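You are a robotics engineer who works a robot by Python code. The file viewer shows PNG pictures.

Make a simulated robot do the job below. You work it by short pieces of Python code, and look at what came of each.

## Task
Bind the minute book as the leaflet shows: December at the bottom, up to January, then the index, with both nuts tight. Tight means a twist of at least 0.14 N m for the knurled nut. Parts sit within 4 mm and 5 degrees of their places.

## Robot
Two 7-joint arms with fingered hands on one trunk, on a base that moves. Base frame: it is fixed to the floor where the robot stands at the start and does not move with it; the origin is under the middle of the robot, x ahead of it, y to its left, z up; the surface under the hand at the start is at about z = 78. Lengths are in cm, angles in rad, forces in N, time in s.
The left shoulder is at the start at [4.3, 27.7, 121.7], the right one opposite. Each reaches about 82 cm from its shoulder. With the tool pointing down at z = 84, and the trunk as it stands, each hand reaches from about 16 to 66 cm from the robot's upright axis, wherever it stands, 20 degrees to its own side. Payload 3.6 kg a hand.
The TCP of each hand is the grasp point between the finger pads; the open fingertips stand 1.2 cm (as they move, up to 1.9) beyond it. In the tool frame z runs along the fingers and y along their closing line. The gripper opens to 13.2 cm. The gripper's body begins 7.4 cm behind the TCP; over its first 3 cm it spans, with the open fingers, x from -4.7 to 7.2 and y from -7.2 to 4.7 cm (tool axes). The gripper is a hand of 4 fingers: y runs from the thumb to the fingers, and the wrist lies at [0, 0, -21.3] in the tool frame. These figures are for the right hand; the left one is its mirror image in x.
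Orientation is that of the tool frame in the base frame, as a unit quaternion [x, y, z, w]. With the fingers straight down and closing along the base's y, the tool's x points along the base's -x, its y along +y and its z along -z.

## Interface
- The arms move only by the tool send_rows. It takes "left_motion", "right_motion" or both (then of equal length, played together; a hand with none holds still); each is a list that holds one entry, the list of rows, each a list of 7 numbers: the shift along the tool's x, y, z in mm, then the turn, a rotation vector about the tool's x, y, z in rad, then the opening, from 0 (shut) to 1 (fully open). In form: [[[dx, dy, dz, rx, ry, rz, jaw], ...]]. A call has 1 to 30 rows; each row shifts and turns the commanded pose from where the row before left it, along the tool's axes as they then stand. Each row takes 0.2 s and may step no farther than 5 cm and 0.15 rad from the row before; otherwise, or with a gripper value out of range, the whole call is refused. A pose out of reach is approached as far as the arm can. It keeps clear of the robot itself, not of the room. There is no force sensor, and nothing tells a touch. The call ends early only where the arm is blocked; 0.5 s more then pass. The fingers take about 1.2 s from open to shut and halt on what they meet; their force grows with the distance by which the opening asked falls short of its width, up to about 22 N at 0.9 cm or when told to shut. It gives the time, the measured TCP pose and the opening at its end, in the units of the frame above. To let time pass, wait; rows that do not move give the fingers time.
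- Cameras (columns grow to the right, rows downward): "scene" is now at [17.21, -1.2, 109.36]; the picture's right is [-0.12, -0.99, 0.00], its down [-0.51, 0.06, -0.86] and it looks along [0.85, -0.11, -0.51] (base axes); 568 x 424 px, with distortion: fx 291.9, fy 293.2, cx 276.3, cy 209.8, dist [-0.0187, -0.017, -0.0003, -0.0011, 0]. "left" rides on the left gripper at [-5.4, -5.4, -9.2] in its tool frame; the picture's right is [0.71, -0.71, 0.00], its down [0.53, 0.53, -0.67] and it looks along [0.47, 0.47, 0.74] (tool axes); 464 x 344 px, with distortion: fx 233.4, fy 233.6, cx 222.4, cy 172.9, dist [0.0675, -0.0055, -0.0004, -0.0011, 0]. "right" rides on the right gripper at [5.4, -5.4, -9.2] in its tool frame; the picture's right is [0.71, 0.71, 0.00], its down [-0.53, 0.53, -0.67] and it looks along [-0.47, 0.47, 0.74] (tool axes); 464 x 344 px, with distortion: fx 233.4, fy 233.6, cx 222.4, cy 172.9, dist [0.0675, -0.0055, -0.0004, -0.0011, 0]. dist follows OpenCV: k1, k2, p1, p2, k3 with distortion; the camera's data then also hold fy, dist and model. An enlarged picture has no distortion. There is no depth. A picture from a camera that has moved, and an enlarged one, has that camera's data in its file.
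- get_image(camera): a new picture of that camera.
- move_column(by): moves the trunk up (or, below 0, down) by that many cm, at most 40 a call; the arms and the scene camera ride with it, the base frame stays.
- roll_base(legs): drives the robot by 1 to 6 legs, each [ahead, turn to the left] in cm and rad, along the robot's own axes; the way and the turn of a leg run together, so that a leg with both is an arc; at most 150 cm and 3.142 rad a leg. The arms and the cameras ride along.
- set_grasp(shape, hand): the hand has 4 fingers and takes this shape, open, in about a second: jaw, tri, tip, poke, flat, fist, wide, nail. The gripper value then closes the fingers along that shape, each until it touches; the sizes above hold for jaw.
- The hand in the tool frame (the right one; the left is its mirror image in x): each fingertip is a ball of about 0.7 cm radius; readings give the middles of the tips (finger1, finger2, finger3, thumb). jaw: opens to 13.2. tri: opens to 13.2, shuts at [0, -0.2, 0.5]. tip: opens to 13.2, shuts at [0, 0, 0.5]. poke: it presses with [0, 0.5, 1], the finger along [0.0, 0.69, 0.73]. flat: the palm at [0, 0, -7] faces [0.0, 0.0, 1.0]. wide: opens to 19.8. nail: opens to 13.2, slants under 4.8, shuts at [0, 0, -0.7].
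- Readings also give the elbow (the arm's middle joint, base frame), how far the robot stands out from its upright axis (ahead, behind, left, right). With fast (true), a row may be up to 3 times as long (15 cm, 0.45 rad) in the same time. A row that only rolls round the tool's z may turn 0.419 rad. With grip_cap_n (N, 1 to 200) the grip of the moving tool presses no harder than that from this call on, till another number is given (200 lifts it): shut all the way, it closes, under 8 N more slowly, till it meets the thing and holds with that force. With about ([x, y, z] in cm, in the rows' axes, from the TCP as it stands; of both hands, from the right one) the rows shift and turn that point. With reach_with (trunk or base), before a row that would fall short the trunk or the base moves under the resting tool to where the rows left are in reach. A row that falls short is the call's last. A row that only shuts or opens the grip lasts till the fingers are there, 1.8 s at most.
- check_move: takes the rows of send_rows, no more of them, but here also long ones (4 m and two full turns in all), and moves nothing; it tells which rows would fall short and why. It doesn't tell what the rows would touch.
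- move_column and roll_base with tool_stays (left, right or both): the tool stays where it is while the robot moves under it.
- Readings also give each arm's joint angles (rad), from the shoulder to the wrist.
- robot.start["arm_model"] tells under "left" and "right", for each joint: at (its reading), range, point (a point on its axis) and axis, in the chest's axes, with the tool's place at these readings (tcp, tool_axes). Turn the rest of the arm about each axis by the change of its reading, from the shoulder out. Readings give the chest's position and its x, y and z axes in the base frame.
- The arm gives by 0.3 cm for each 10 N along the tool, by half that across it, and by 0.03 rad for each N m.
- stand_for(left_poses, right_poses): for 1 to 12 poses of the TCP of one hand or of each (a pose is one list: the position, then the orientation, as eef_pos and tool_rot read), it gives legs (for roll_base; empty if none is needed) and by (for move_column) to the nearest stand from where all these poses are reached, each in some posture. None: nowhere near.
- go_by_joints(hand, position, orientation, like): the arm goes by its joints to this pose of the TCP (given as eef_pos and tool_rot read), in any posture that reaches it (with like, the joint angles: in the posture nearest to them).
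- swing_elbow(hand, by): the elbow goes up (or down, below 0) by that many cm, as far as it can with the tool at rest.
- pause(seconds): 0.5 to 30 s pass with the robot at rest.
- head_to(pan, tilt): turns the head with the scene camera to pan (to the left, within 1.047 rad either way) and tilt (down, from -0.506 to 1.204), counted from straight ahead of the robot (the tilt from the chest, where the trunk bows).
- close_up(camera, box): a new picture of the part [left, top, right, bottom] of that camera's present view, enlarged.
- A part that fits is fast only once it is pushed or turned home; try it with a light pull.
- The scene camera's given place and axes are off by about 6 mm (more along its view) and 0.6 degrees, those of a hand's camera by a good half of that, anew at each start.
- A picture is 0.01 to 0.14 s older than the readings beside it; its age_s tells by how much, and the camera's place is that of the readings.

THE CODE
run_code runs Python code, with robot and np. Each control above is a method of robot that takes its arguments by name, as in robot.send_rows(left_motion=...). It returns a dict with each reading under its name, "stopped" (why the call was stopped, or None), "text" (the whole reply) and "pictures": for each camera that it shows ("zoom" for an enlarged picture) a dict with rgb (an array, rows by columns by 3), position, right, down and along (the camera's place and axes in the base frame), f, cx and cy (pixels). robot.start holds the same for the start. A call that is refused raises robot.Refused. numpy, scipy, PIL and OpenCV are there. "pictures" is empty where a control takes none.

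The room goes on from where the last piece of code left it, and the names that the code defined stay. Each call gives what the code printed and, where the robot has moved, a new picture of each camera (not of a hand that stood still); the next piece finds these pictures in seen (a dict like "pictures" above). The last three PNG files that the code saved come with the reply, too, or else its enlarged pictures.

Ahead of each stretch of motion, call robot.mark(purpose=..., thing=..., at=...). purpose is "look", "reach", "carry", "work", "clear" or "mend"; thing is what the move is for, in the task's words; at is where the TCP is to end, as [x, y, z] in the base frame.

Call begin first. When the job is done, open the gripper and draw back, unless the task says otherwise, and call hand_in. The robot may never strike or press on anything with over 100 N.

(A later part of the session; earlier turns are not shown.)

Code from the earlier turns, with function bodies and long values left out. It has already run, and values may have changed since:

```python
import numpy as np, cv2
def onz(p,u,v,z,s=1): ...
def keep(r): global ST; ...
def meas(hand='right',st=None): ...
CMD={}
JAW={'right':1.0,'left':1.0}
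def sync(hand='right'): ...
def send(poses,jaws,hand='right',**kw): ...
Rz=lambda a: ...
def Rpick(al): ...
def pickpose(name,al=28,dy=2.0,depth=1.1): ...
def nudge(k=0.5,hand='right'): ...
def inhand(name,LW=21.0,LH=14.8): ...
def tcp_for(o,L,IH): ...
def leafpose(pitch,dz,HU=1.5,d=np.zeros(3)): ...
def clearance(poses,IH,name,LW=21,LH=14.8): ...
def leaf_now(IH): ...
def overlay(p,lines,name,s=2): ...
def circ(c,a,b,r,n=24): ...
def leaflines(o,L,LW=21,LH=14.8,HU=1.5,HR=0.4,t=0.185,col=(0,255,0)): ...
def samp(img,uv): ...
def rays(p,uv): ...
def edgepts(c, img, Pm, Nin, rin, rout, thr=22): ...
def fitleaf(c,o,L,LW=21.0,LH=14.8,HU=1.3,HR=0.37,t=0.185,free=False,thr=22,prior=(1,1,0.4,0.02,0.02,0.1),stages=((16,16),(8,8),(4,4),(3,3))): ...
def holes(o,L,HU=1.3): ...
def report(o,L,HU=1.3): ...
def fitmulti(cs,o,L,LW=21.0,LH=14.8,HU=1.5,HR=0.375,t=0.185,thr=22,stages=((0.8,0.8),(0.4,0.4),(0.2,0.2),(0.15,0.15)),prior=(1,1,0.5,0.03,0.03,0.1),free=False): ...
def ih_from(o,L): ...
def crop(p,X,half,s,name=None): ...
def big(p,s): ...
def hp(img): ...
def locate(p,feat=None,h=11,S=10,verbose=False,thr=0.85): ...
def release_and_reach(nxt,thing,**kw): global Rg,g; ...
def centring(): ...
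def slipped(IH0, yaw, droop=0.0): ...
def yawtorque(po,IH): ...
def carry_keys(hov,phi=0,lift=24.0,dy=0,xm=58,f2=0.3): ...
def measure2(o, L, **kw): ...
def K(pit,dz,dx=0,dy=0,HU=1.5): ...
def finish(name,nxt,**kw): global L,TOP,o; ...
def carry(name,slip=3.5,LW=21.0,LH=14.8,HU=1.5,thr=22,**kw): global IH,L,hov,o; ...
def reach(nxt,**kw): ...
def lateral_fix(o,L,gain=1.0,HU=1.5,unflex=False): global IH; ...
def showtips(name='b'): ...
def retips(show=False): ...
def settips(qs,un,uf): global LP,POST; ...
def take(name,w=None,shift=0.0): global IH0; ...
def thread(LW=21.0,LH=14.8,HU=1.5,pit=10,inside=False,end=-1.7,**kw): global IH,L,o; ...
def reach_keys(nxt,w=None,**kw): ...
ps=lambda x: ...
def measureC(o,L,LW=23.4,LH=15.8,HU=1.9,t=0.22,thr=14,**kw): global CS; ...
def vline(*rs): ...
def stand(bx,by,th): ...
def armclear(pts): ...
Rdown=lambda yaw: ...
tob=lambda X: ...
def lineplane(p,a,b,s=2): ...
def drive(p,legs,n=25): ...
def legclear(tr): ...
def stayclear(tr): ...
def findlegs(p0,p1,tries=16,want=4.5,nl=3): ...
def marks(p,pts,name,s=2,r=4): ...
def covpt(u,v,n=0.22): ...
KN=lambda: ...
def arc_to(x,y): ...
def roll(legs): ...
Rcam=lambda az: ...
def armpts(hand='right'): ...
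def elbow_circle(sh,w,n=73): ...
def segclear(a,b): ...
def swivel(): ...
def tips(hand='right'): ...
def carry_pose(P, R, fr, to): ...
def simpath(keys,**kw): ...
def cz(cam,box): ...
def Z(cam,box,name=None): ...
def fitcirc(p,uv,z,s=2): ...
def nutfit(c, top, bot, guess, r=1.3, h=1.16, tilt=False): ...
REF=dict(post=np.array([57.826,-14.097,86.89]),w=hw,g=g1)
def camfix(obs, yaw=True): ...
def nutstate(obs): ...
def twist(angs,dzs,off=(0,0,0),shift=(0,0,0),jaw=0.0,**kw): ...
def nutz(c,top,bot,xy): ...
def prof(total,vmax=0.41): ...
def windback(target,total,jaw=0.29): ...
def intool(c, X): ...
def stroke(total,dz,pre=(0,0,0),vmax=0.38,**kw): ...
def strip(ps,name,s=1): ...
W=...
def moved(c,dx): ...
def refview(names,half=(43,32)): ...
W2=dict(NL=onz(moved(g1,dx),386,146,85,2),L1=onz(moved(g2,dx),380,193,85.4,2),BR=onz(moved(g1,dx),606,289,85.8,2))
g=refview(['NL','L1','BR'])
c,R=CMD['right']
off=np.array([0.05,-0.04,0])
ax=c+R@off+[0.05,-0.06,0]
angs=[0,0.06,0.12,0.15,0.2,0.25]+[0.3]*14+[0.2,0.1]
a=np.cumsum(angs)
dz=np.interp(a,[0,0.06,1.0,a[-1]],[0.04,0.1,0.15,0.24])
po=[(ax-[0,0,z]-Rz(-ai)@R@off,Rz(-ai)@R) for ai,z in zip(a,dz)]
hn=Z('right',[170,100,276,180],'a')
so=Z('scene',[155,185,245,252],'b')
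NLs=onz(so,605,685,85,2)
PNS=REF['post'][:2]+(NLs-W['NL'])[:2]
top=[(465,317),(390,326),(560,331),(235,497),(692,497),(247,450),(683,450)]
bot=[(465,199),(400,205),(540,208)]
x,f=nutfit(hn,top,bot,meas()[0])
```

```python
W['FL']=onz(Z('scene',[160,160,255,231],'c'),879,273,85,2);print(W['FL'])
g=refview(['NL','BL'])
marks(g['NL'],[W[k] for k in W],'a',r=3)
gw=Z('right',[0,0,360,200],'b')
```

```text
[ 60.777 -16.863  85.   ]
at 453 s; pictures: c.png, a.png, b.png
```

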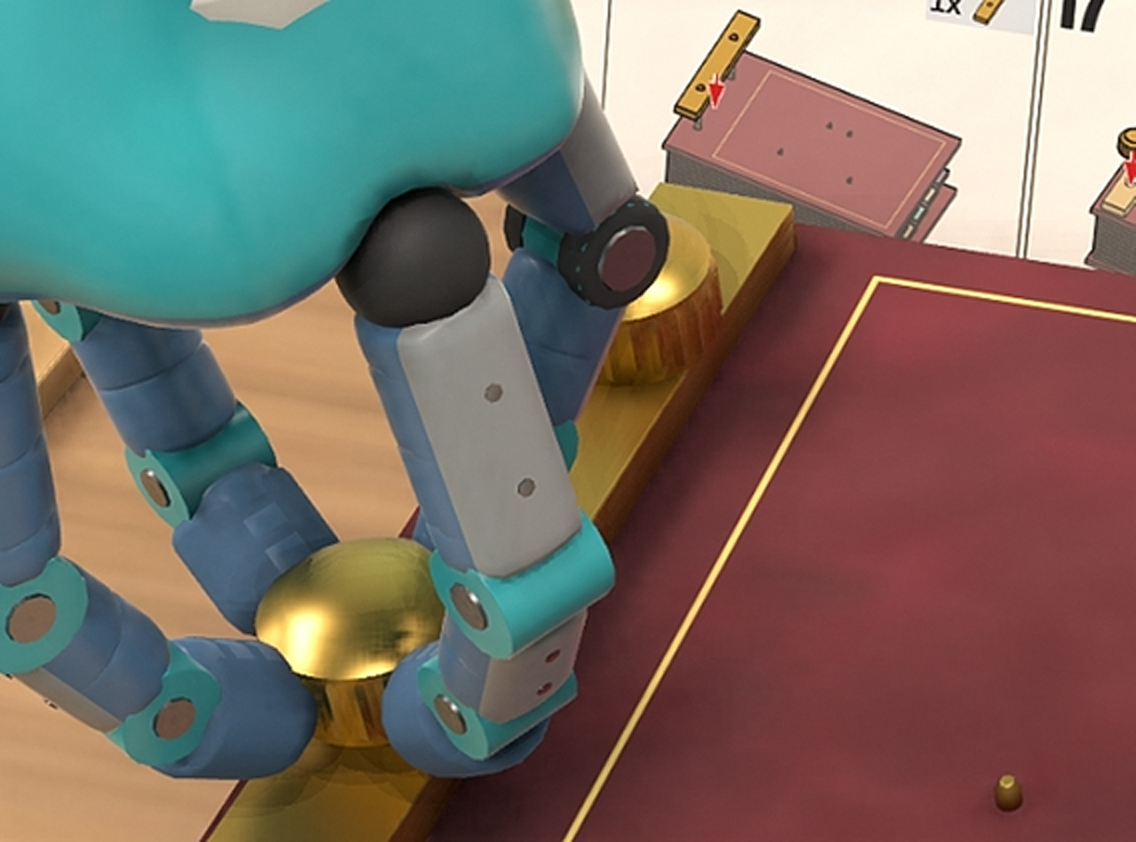

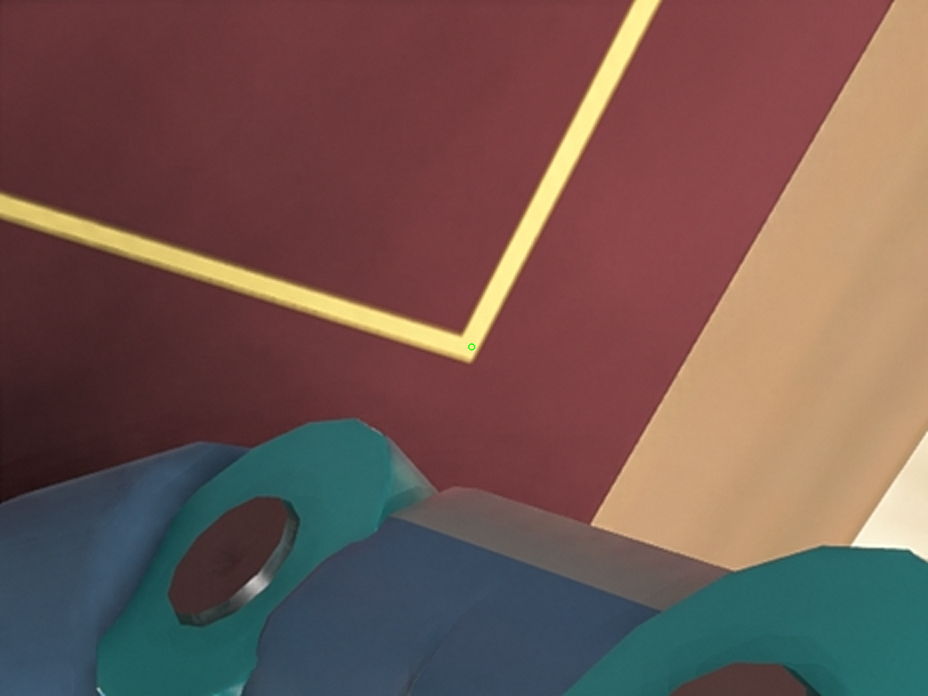

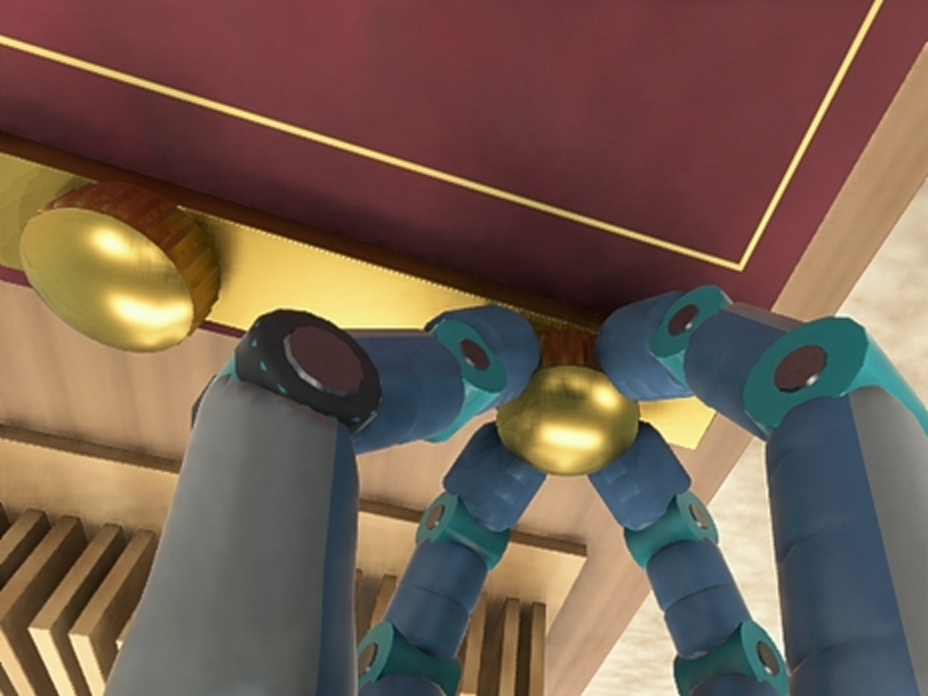

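```python
r=twist([0.05,0.07,0.07,0.05],[0.06,0.06,0.05,0.03],off=(0.05,-0.04,0))
hn=Z('right',[170,100,276,180],'a');so=Z('scene',[155,185,245,252],'b')
```

```text
t 454.5 rows 4 pos [ 49.91 -13.37  87.47] err [0.022 0.188 0.01 ] rot err deg [-0.061 -0.15   0.112] w 2.07 stopped None
q7 2.852 tips [[1.64, 0.01, 0.49], [0.05, 1.54, 0.55], [-1.5, -0.01, 0.45], [-0.03, -1.6, 0.46]] centre [ 0.07 -0.03]
at 455 s; pictures: scene, right, a.png, b.png
```

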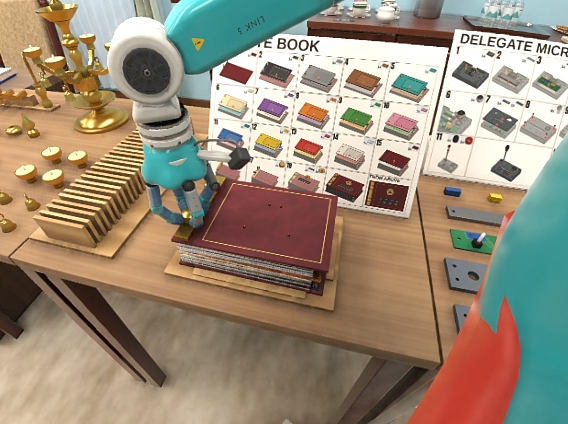

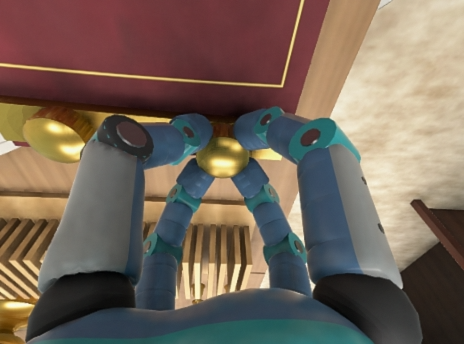

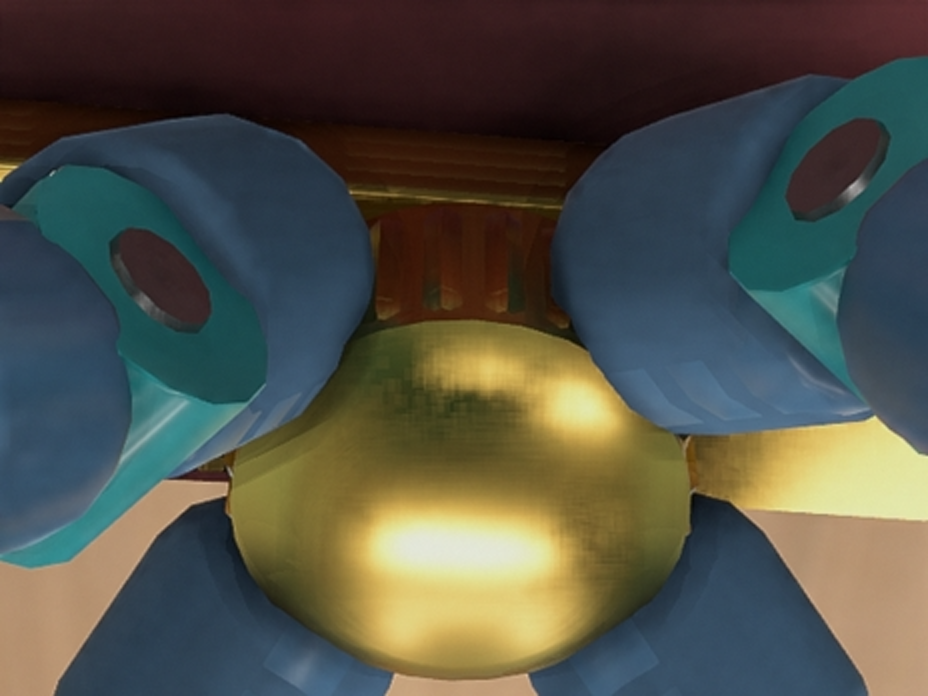

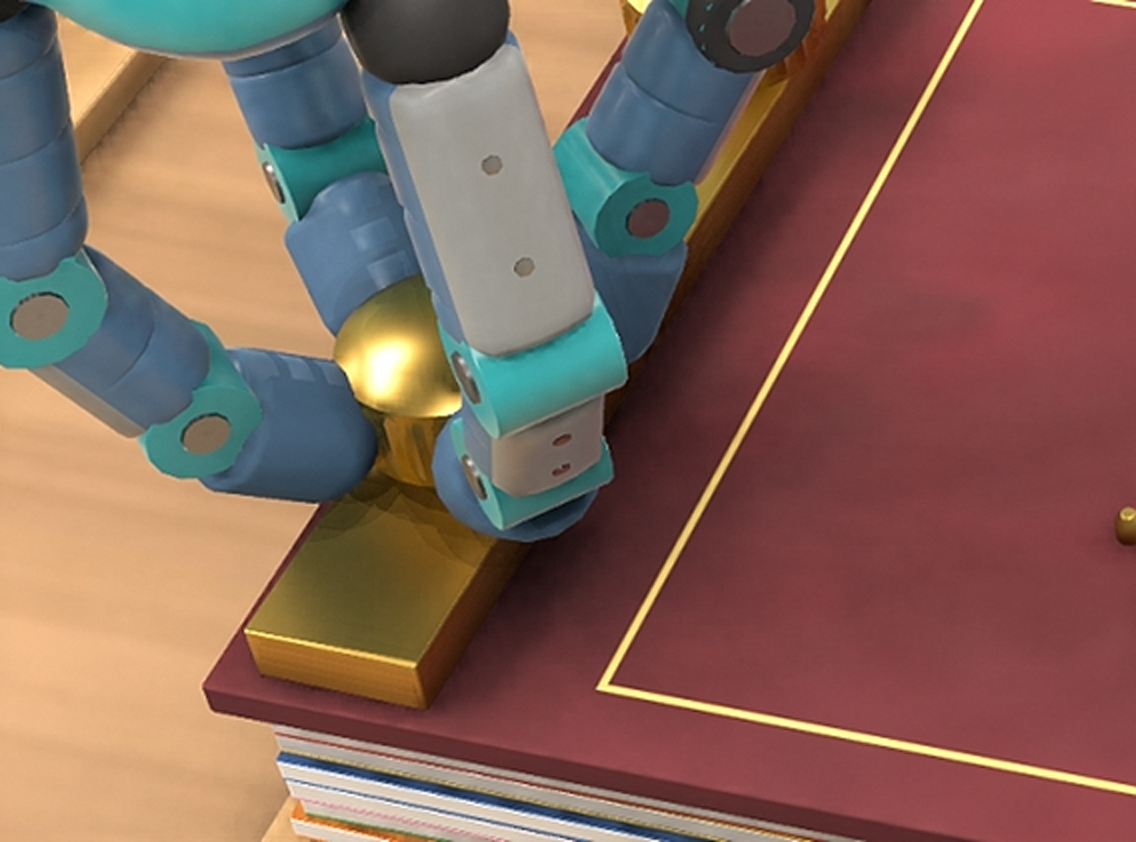

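```python
print(np.array(nutz(so,[(425,417),(390,414),(450,415)],[(425,487),(400,483)],PNS)))
r=windback([49.89,-13.60,87.80],5.55,jaw=0.29)
hn=Z('right',[170,100,276,180],'a');so=Z('scene',[155,185,245,252],'b')
```

```text
[86.396 86.387 86.39  86.376 86.346]
t 459.2 rows 17 pos [ 49.66 -13.49  87.86] err [-0.23  0.11  0.06] rot err deg [0.111 0.118 0.232] w 3.77 stopped None
q7 -2.63
at 459 s; pictures: scene, right, a.png, b.png
```

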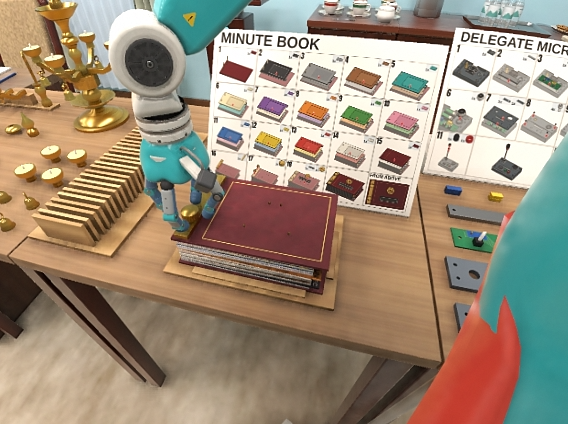

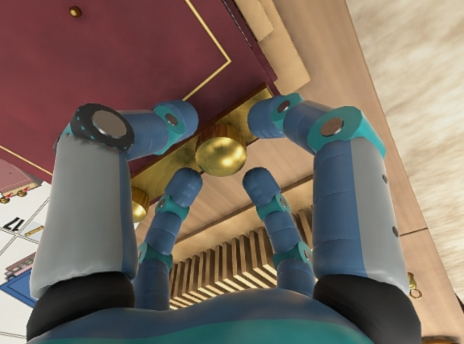

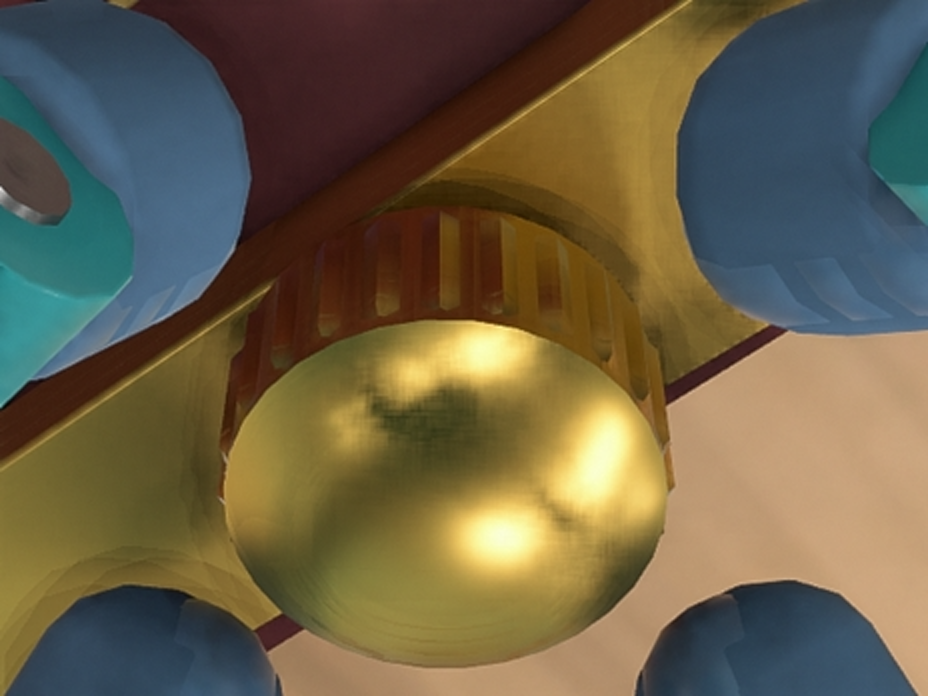

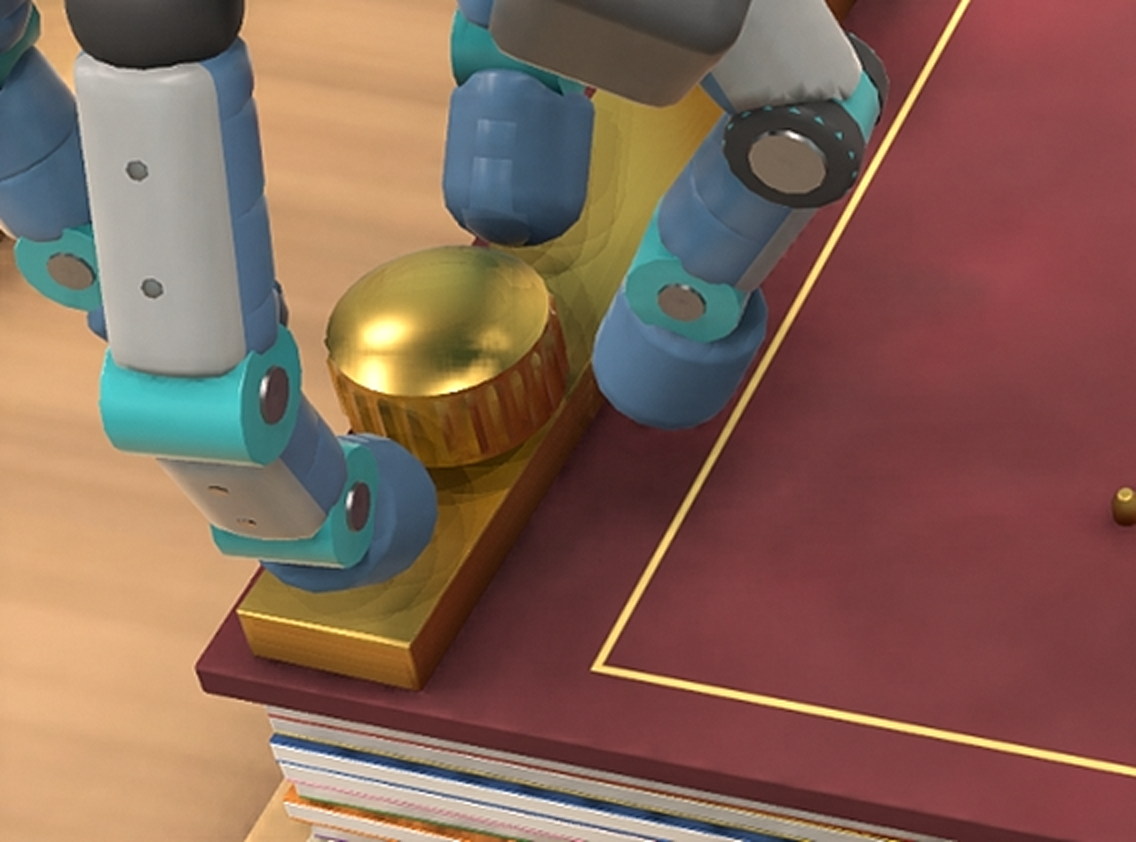

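```python
NLs=onz(so,598,666,85,2);PNS=REF['post'][:2]+(NLs-W['NL'])[:2]
print(NLs,np.array(nutz(so,[(425,396),(380,392),(480,384)],[(450,467),(500,455)],PNS)))
r=stroke(5.35,0.26,pre=(0.06,-0.04,-0.08),grip_cap_n=12)
hn=Z('right',[170,100,276,180],'a');so=Z('scene',[155,185,245,252],'b')
```

```text
[ 47.021 -16.3    85.   ] [86.396 86.399 86.386 86.38  86.371]
t 464.1 rows 18 pos [ 50.02 -13.51  87.44] err [ 0.07  0.13 -0.02] rot err deg [ 0.     0.    -0.119] w 2.2 stopped None
q7 2.658 tips [[1.55, 0.03, 0.32], [0.04, 1.56, 0.49], [-1.5, -0.05, 0.47], [0.01, -1.65, 0.4]] centre [ 0.025 -0.045]
at 464 s; pictures: scene, right, a.png, b.png
```

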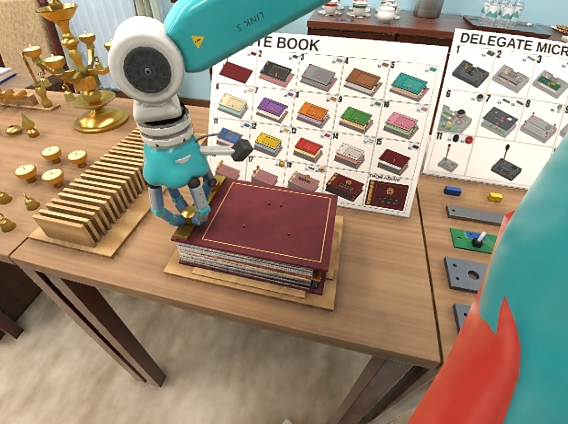

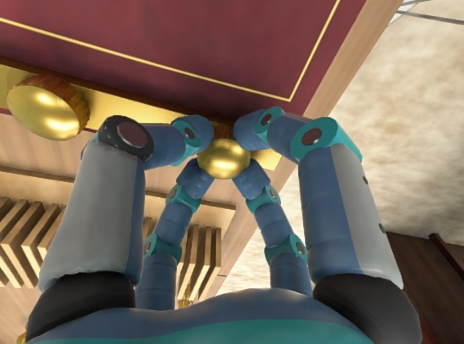

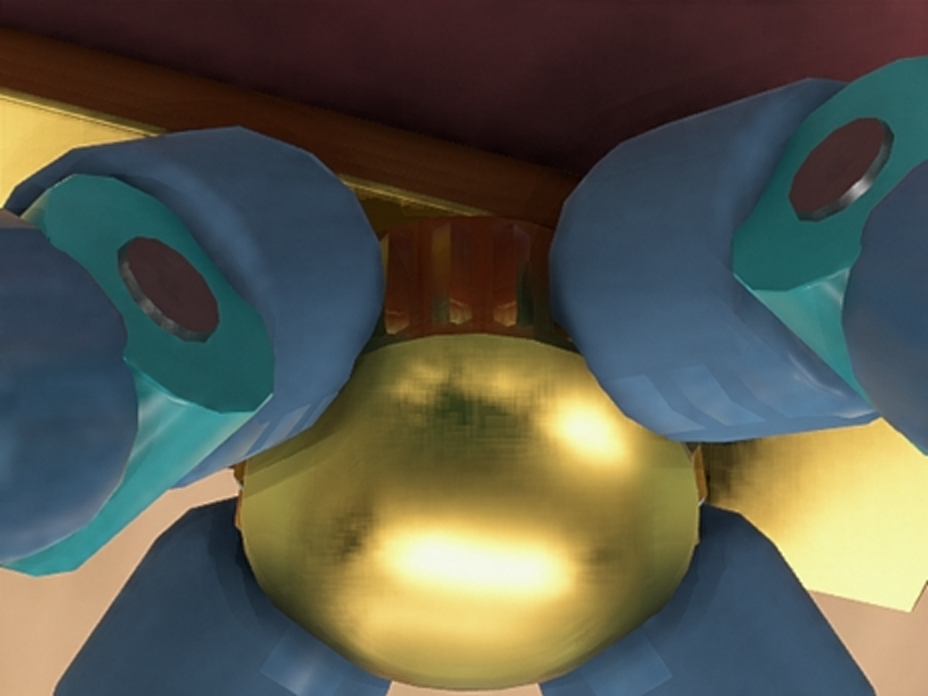

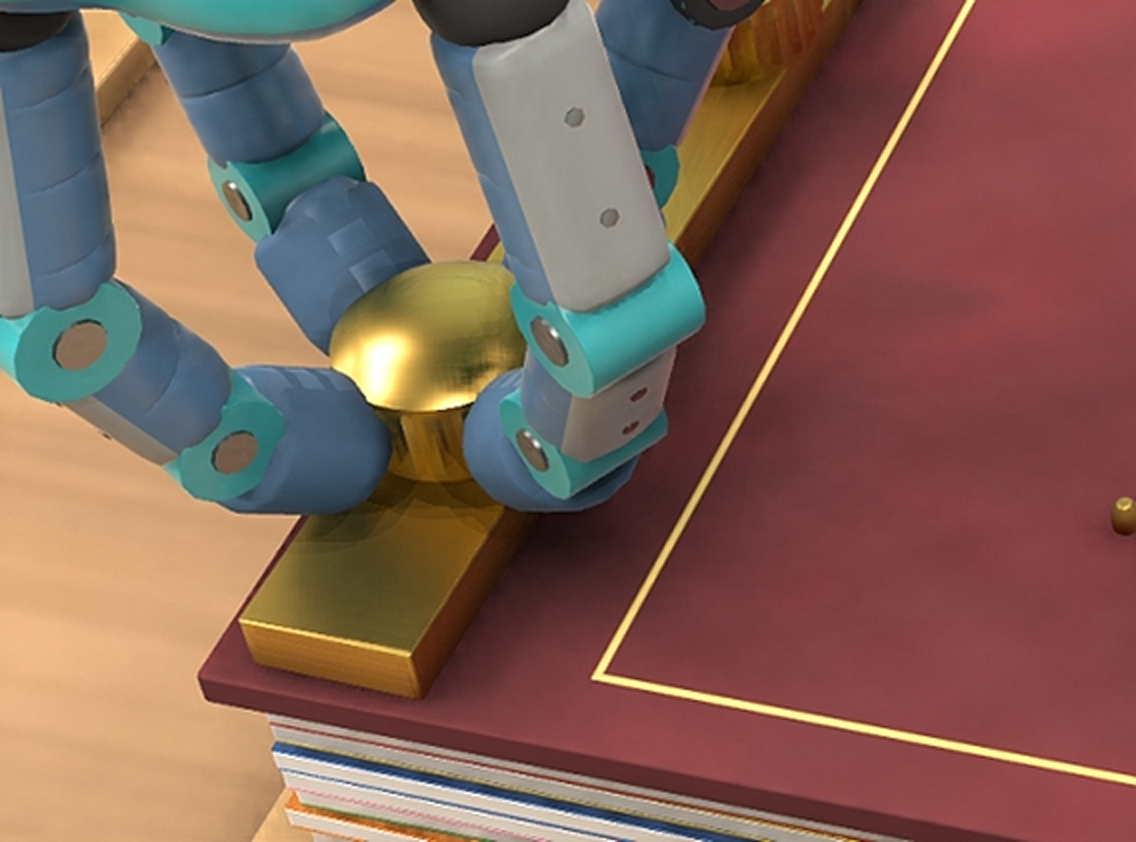

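```python
NLs=onz(so,599,676,85,2);PNS=REF['post'][:2]+(NLs-W['NL'])[:2]
print(NLs,np.array(nutz(so,[(425,411),(385,408),(460,406)],[(440,481),(405,478)],PNS)))
AX=np.array([49.92,-13.63]);z=87.62
for k in range(4):
    windback([AX[0],AX[1],z],5.45,jaw=0.27)
    stroke(5.45,0.085,vmax=0.41)
    z=CMD['right'][0][2]+0.005
hn=Z('right',[170,100,276,180],'a');so=Z('scene',[155,185,245,252],'b')
```

```text
[ 47.013 -16.297  85.   ] [86.331 86.324 86.325 86.333 86.323]
t 468.6 rows 16 pos [ 49.9  -13.72  87.44] err [-0.02 -0.09 -0.18] rot err deg [ 0.01  -0.114  0.245] w 3.72 stopped None
q7 -2.731
t 472.8 rows 16 pos [ 49.94 -13.66  87.24] err [ 0.02  -0.03  -0.295] rot err deg [ 0.119 -0.457 -0.018] w 2.22 stopped None
q7 2.672 tips [[1.6, 0.05, 0.27], [-0.04, 1.55, 0.31], [-1.53, 0.01, 0.51], [0.0, -1.68, 0.41]] centre [ 0.035 -0.065]
t 477.2 rows 16 pos [ 49.86 -13.66  87.39] err [-0.06 -0.03 -0.15] rot err deg [-0.01   0.114  0.131] w 3.62 stopped None
q7 -2.733
t 481.5 rows 16 pos [ 49.85 -13.71  87.18] err [-0.07  -0.08  -0.275] rot err deg [0.201 0.11  0.137] w 2.08 stopped None
q7 2.663 tips [[1.64, -0.02, 0.54], [0.0, 1.66, 0.47], [-1.71, -0.02, 0.4], [0.09, -1.6, 0.47]] centre [-0.035  0.03 ]
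t 486.0 rows 16 pos [ 49.83 -13.67  87.18] err [-0.09 -0.04 -0.28] rot err deg [-0.086 -0.352  0.245] w 3.64 stopped None
q7 -2.731
t 490.5 rows 16 pos [ 49.92 -13.52  86.97] err [ 0.     0.11  -0.405] rot err deg [ 0.21  -0.146 -0.119] w 2.24 stopped None
q7 2.672 tips [[1.62, 0.0, 0.35], [-0.05, 1.62, 0.5], [-1.57, 0.03, 0.5], [0.03, -1.76, 0.44]] centre [ 0.025 -0.07 ]
t 495.0 rows 16 pos [ 49.88 -13.39  87.16] err [-0.04  0.24 -0.22] rot err deg [0.    0.    0.131] w 3.58 stopped None
q7 -2.733
t 499.5 rows 16 pos [ 49.84 -13.47  87.06] err [-0.08   0.16  -0.235] rot err deg [-0.046 -0.155 -0.018] w 2.09 stopped None
q7 2.665 tips [[1.5, -0.01, 0.46], [0.02, 1.53, 0.5], [-1.64, 0.08, 0.54], [0.0, -1.58, 0.54]] centre [-0.07  -0.025]
at 499 s; pictures: scene, right, a.png, b.png
```

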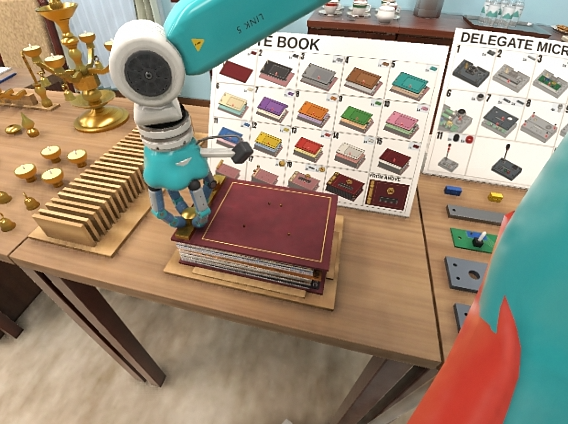

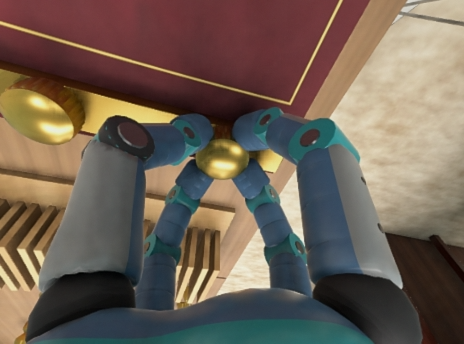

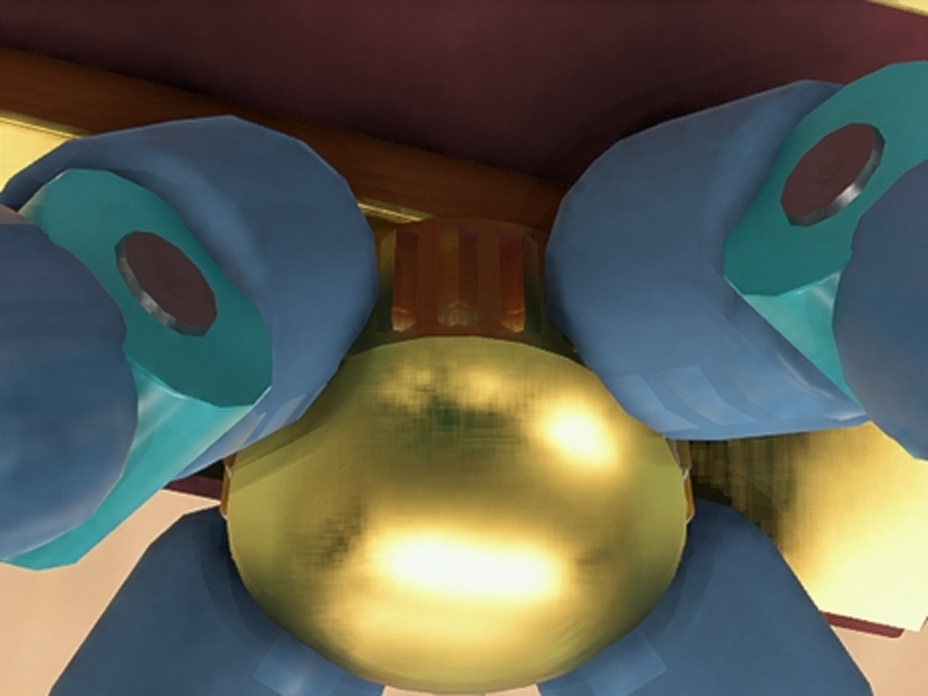

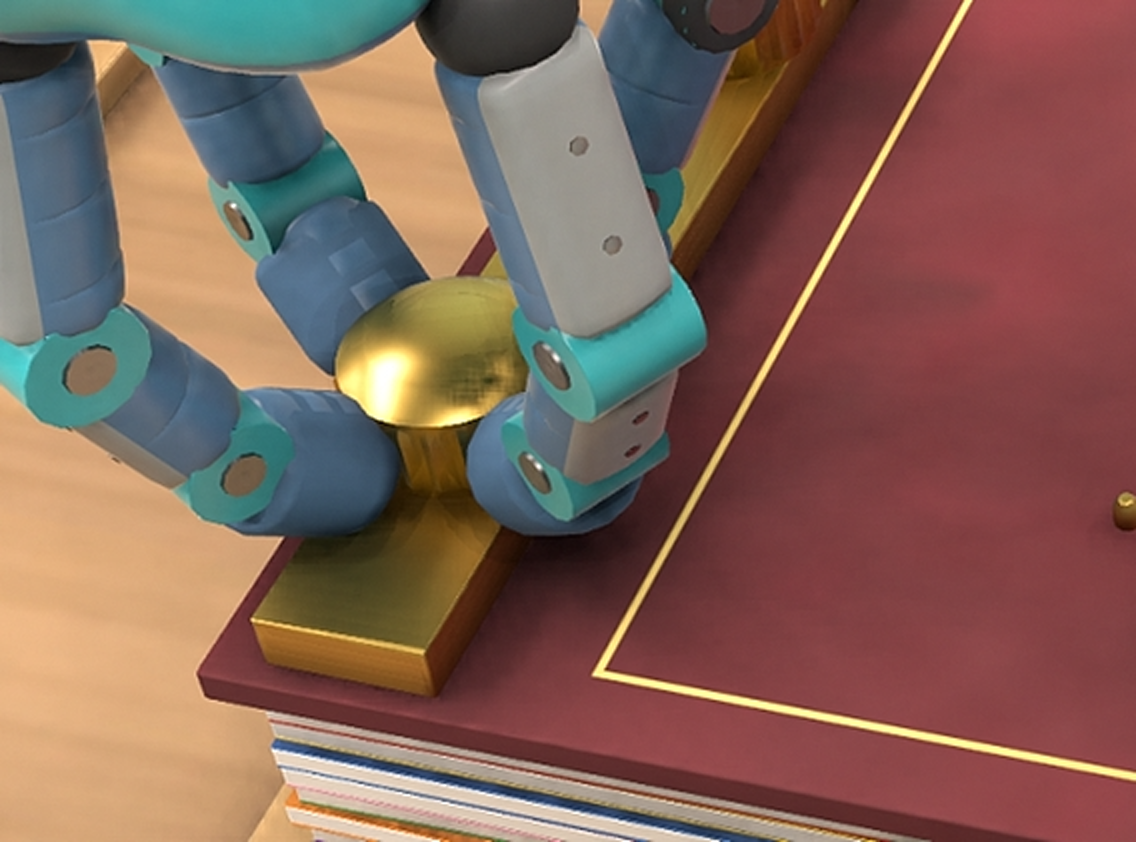

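```python
NLs=onz(so,599,672,85,2);PNS=REF['post'][:2]+(NLs-W['NL'])[:2]
print(NLs,np.array(nutz(so,[(430,428),(390,425),(465,423)],[(445,497),(415,495)],PNS)))
windback([AX[0],AX[1]-0.04,87.47],5.45,jaw=0.27)
stroke(5.45,0.085,vmax=0.41)
so=Z('scene',[155,185,245,252],'b')
windback([AX[0],AX[1]-0.04,87.42],5.45,jaw=0.27)
k0=Z('right',[170,100,276,180],'a');s0=Z('scene',[155,185,245,252],'c')
```

```text
[ 46.992 -16.3    85.   ] [85.97  85.958 85.967 85.979 85.968]
t 503.9 rows 16 pos [ 49.86 -13.67  87.1 ] err [-0.06  0.   -0.37] rot err deg [ 0.029 -0.343  0.131] w 3.61 stopped None
q7 -2.724
t 508.4 rows 16 pos [ 49.84 -13.71  86.99] err [-0.08  -0.04  -0.395] rot err deg [0.    0.    0.238] w 2.03 stopped None
q7 2.658 tips [[1.46, 0.04, 0.37], [0.07, 1.73, 0.38], [-1.68, 0.08, 0.53], [0.02, -1.5, 0.49]] centre [-0.11   0.115]
t 513.1 rows 16 pos [ 50.29 -13.51  86.99] err [ 0.37  0.16 -0.43] rot err deg [ -0.233  -0.019 -38.   ] w 3.4 stopped stopped in row 16 (right hand): the arm was blocked; the commanded pose is now the measured one
t: 513.1
left_eef_pos: [23.31, 4.85, 118.46]
left_tool_rot: [-0.463, 0.886, -0.001, -0.001]
left_width: 13.2
left_shape: jaw
left_fingertips: [[-7.27, 0.01, 0.46], [-0.08, 7.36, 0.53], [7.37, -0.05, 0.57], [0.03, -7.27, 0.58]]
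left_joint angles: [1.501, 0.805, -1.082, 1.73, -1.457, 1.747, -0.325]
left_elbow: [-4.59, 9.83, 134.69]
right_eef_pos: [50.29, -13.51, 86.99]
right_tool_rot: [0.246, 0.969, -0.002, 0.0]
right_width: 3.4
right_shape: jaw
right_fingertips: [[1.96, 0.02, 0.31], [-0.05, 2.45, 0.51], [-1.55, 0.01, 0.22], [0.0, -2.38, 0.5]]
right_joint angles: [1.314, 0.665, -1.82, 1.51, -1.679, 0.946, -2.096]
right_elbow: [59.85, -34.42, 125.48]
right joints allow a turn about the tool's z of: [5.236, -0.698]
trunk travel left (down, up): [-57.3, 10.3]
robot x, y, heading: [9.38, -39.59, 0.964]
stands out: [52.6, 26.0, 46.6, 46.2]
chest position: [9.65, -39.57, 129.61]
chest axes: [[0.5711, 0.8208, -0.0036], [-0.8208, 0.5712, 0.0], [0.002, 0.0029, 1.0]]
head pan, tilt: [-0.78, 0.752]
stopped in row 16 (right hand): the arm was blocked; the commanded pose is now the measured one
Traceback (most recent call last):
  File "code157", line 7, in <module>
    windback([AX[0],AX[1]-0.04,87.42],5.45,jaw=0.27)
    ~~~~~~~~^^^^^^^^^^^^^^^^^^^^^^^^^^^^^^^^^^^^^^^^
  File "code129", line 11, in windback
    r=send(po,[jaw]*(n+1));print('q7',ST['right_joint angles'][6]);return r
  File "code13", line 54, in send
    print(r['text']);raise RuntimeError('short')
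                     ^^^^^^^^^^^^^^^^^^^^^^^^^^^
RuntimeError: short
at 513 s; pictures: scene, right, b.png
```

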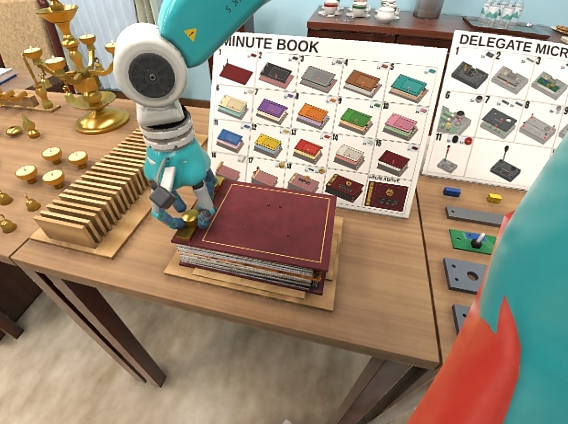

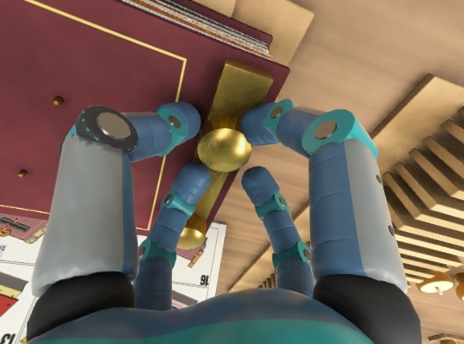

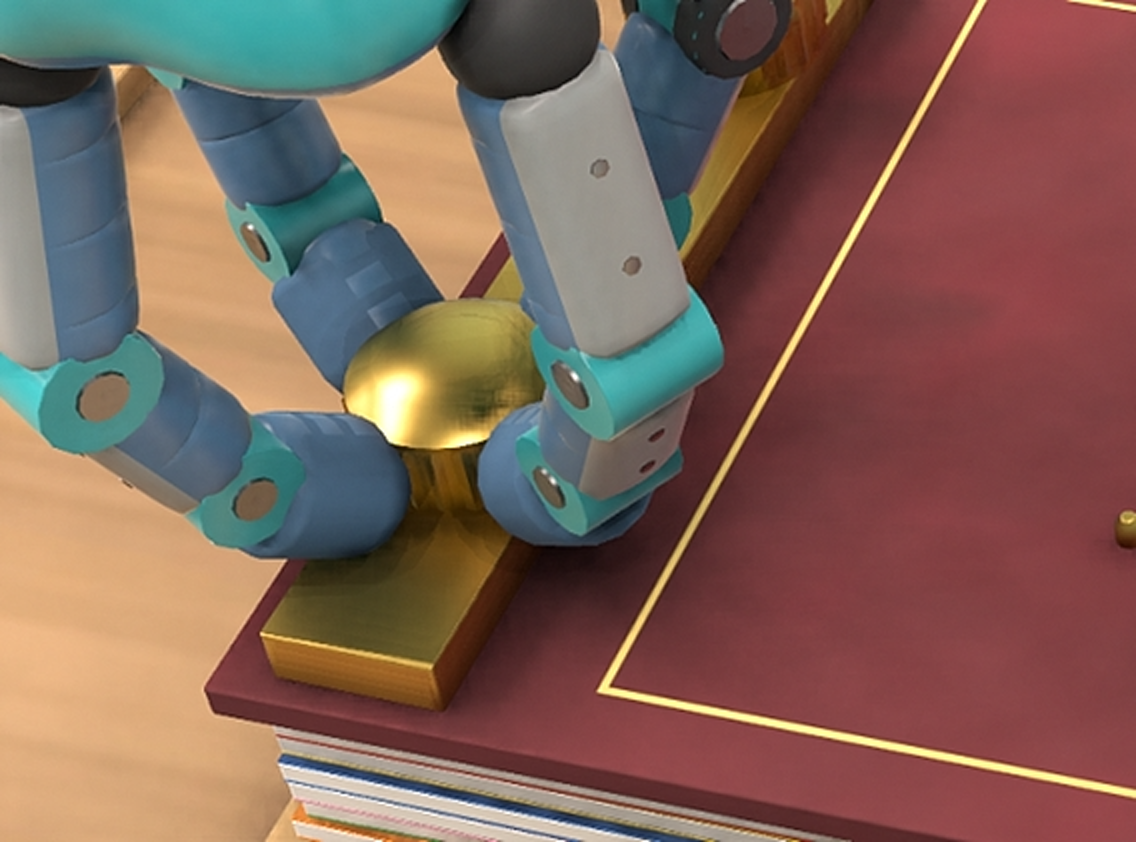

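```python
sync('right');JAW['right']=0.27
a1=Z('scene',[150,150,360,306],'a');a2=Z('right',[130,50,316,260],'b');a3=Z('scene',[155,185,245,252],'c')
print(tips())
```

```text
[[ 48.577 -12.559  86.678]
 [ 51.502 -11.383  86.471]
 [ 51.657 -14.241  86.771]
 [ 49.154 -15.604  86.499]]
at 513 s; pictures: a.png, b.png, c.png
```

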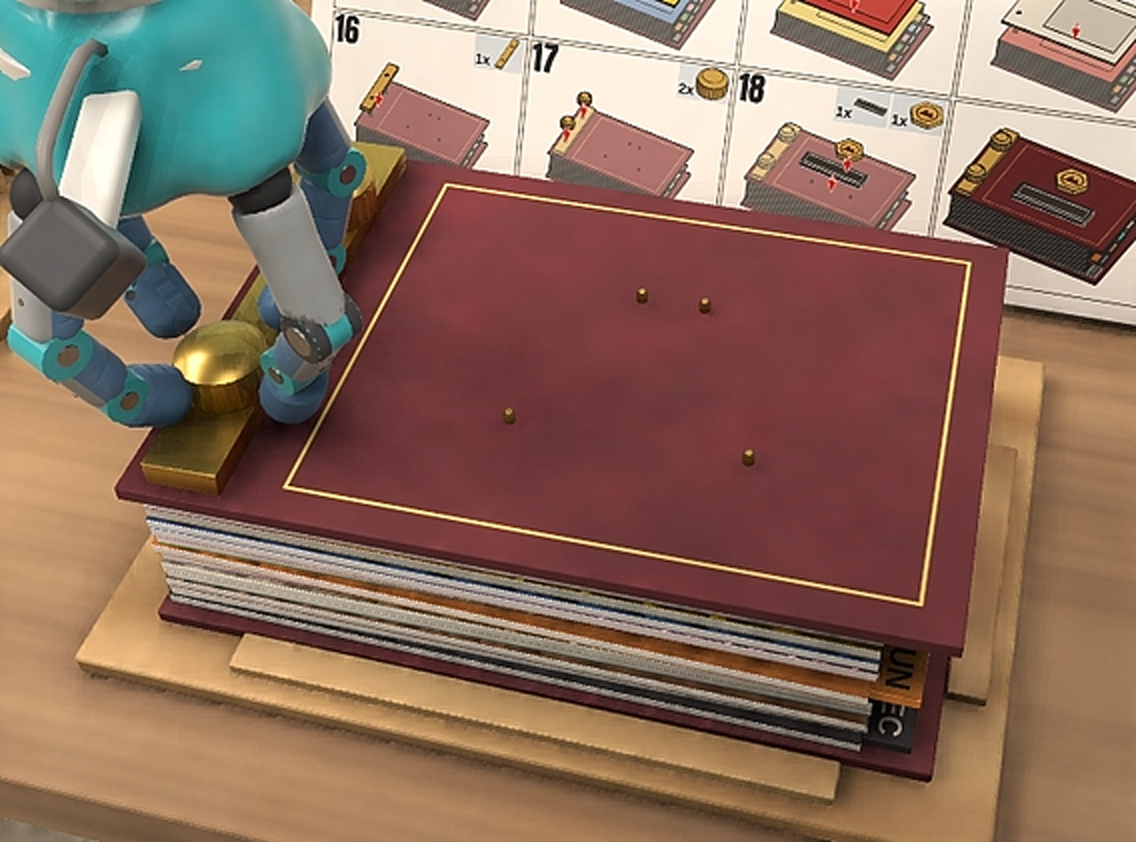

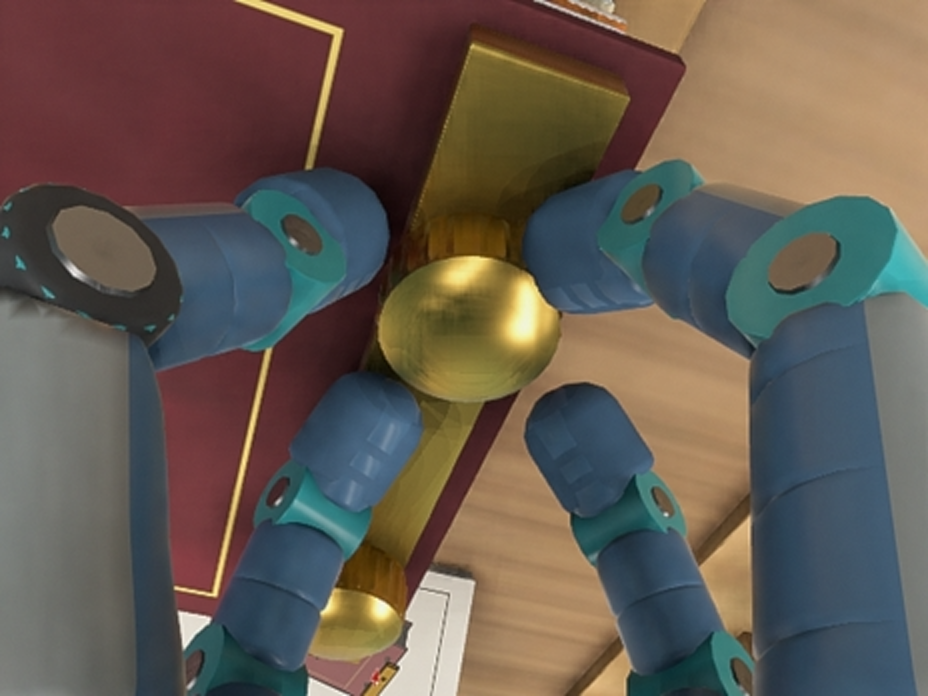

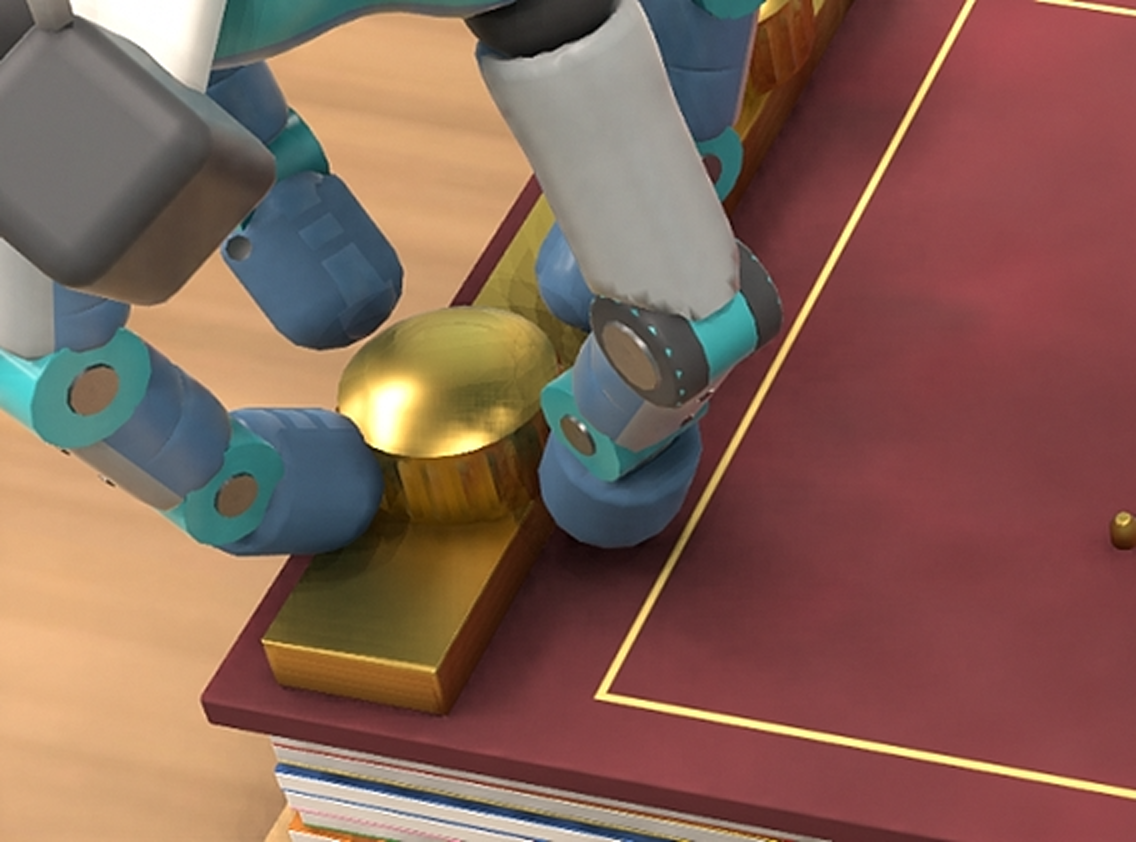

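```python
robot.mark(purpose='mend',thing='second knurled nut',at=[49.9,-13.65,87.5])
p,R=meas();az=np.arctan2(*(R@np.array([1,-1,0]))[[1,0]])%(2*np.pi);Rh=Rcam(az-0.03);print(az)
send([(p+[-0.05,-0.02,0.2],Rcam(az-0.015)),(p+[-0.2,-0.07,0.45],Rh),(np.array([49.92,-13.65,87.5]),Rh)],[0.27,0.28,0.29])
print(ST['right_fingertips'])
k0=Z('right',[170,100,276,180],'a');s0=Z('scene',[155,185,245,252],'b')
```

```text
3.4297519850293567
t 514.2 rows 3 pos [ 50.26 -13.83  87.46] err [ 0.34 -0.18 -0.04] rot err deg [0.    0.    8.533] w 3.74 stopped None
[[2.42, 0.04, 0.52], [-0.05, 2.45, 0.51], [-2.49, 0.04, 0.5], [-0.06, -2.6, 0.48]]
at 514 s; pictures: scene, right, a.png, b.png
```

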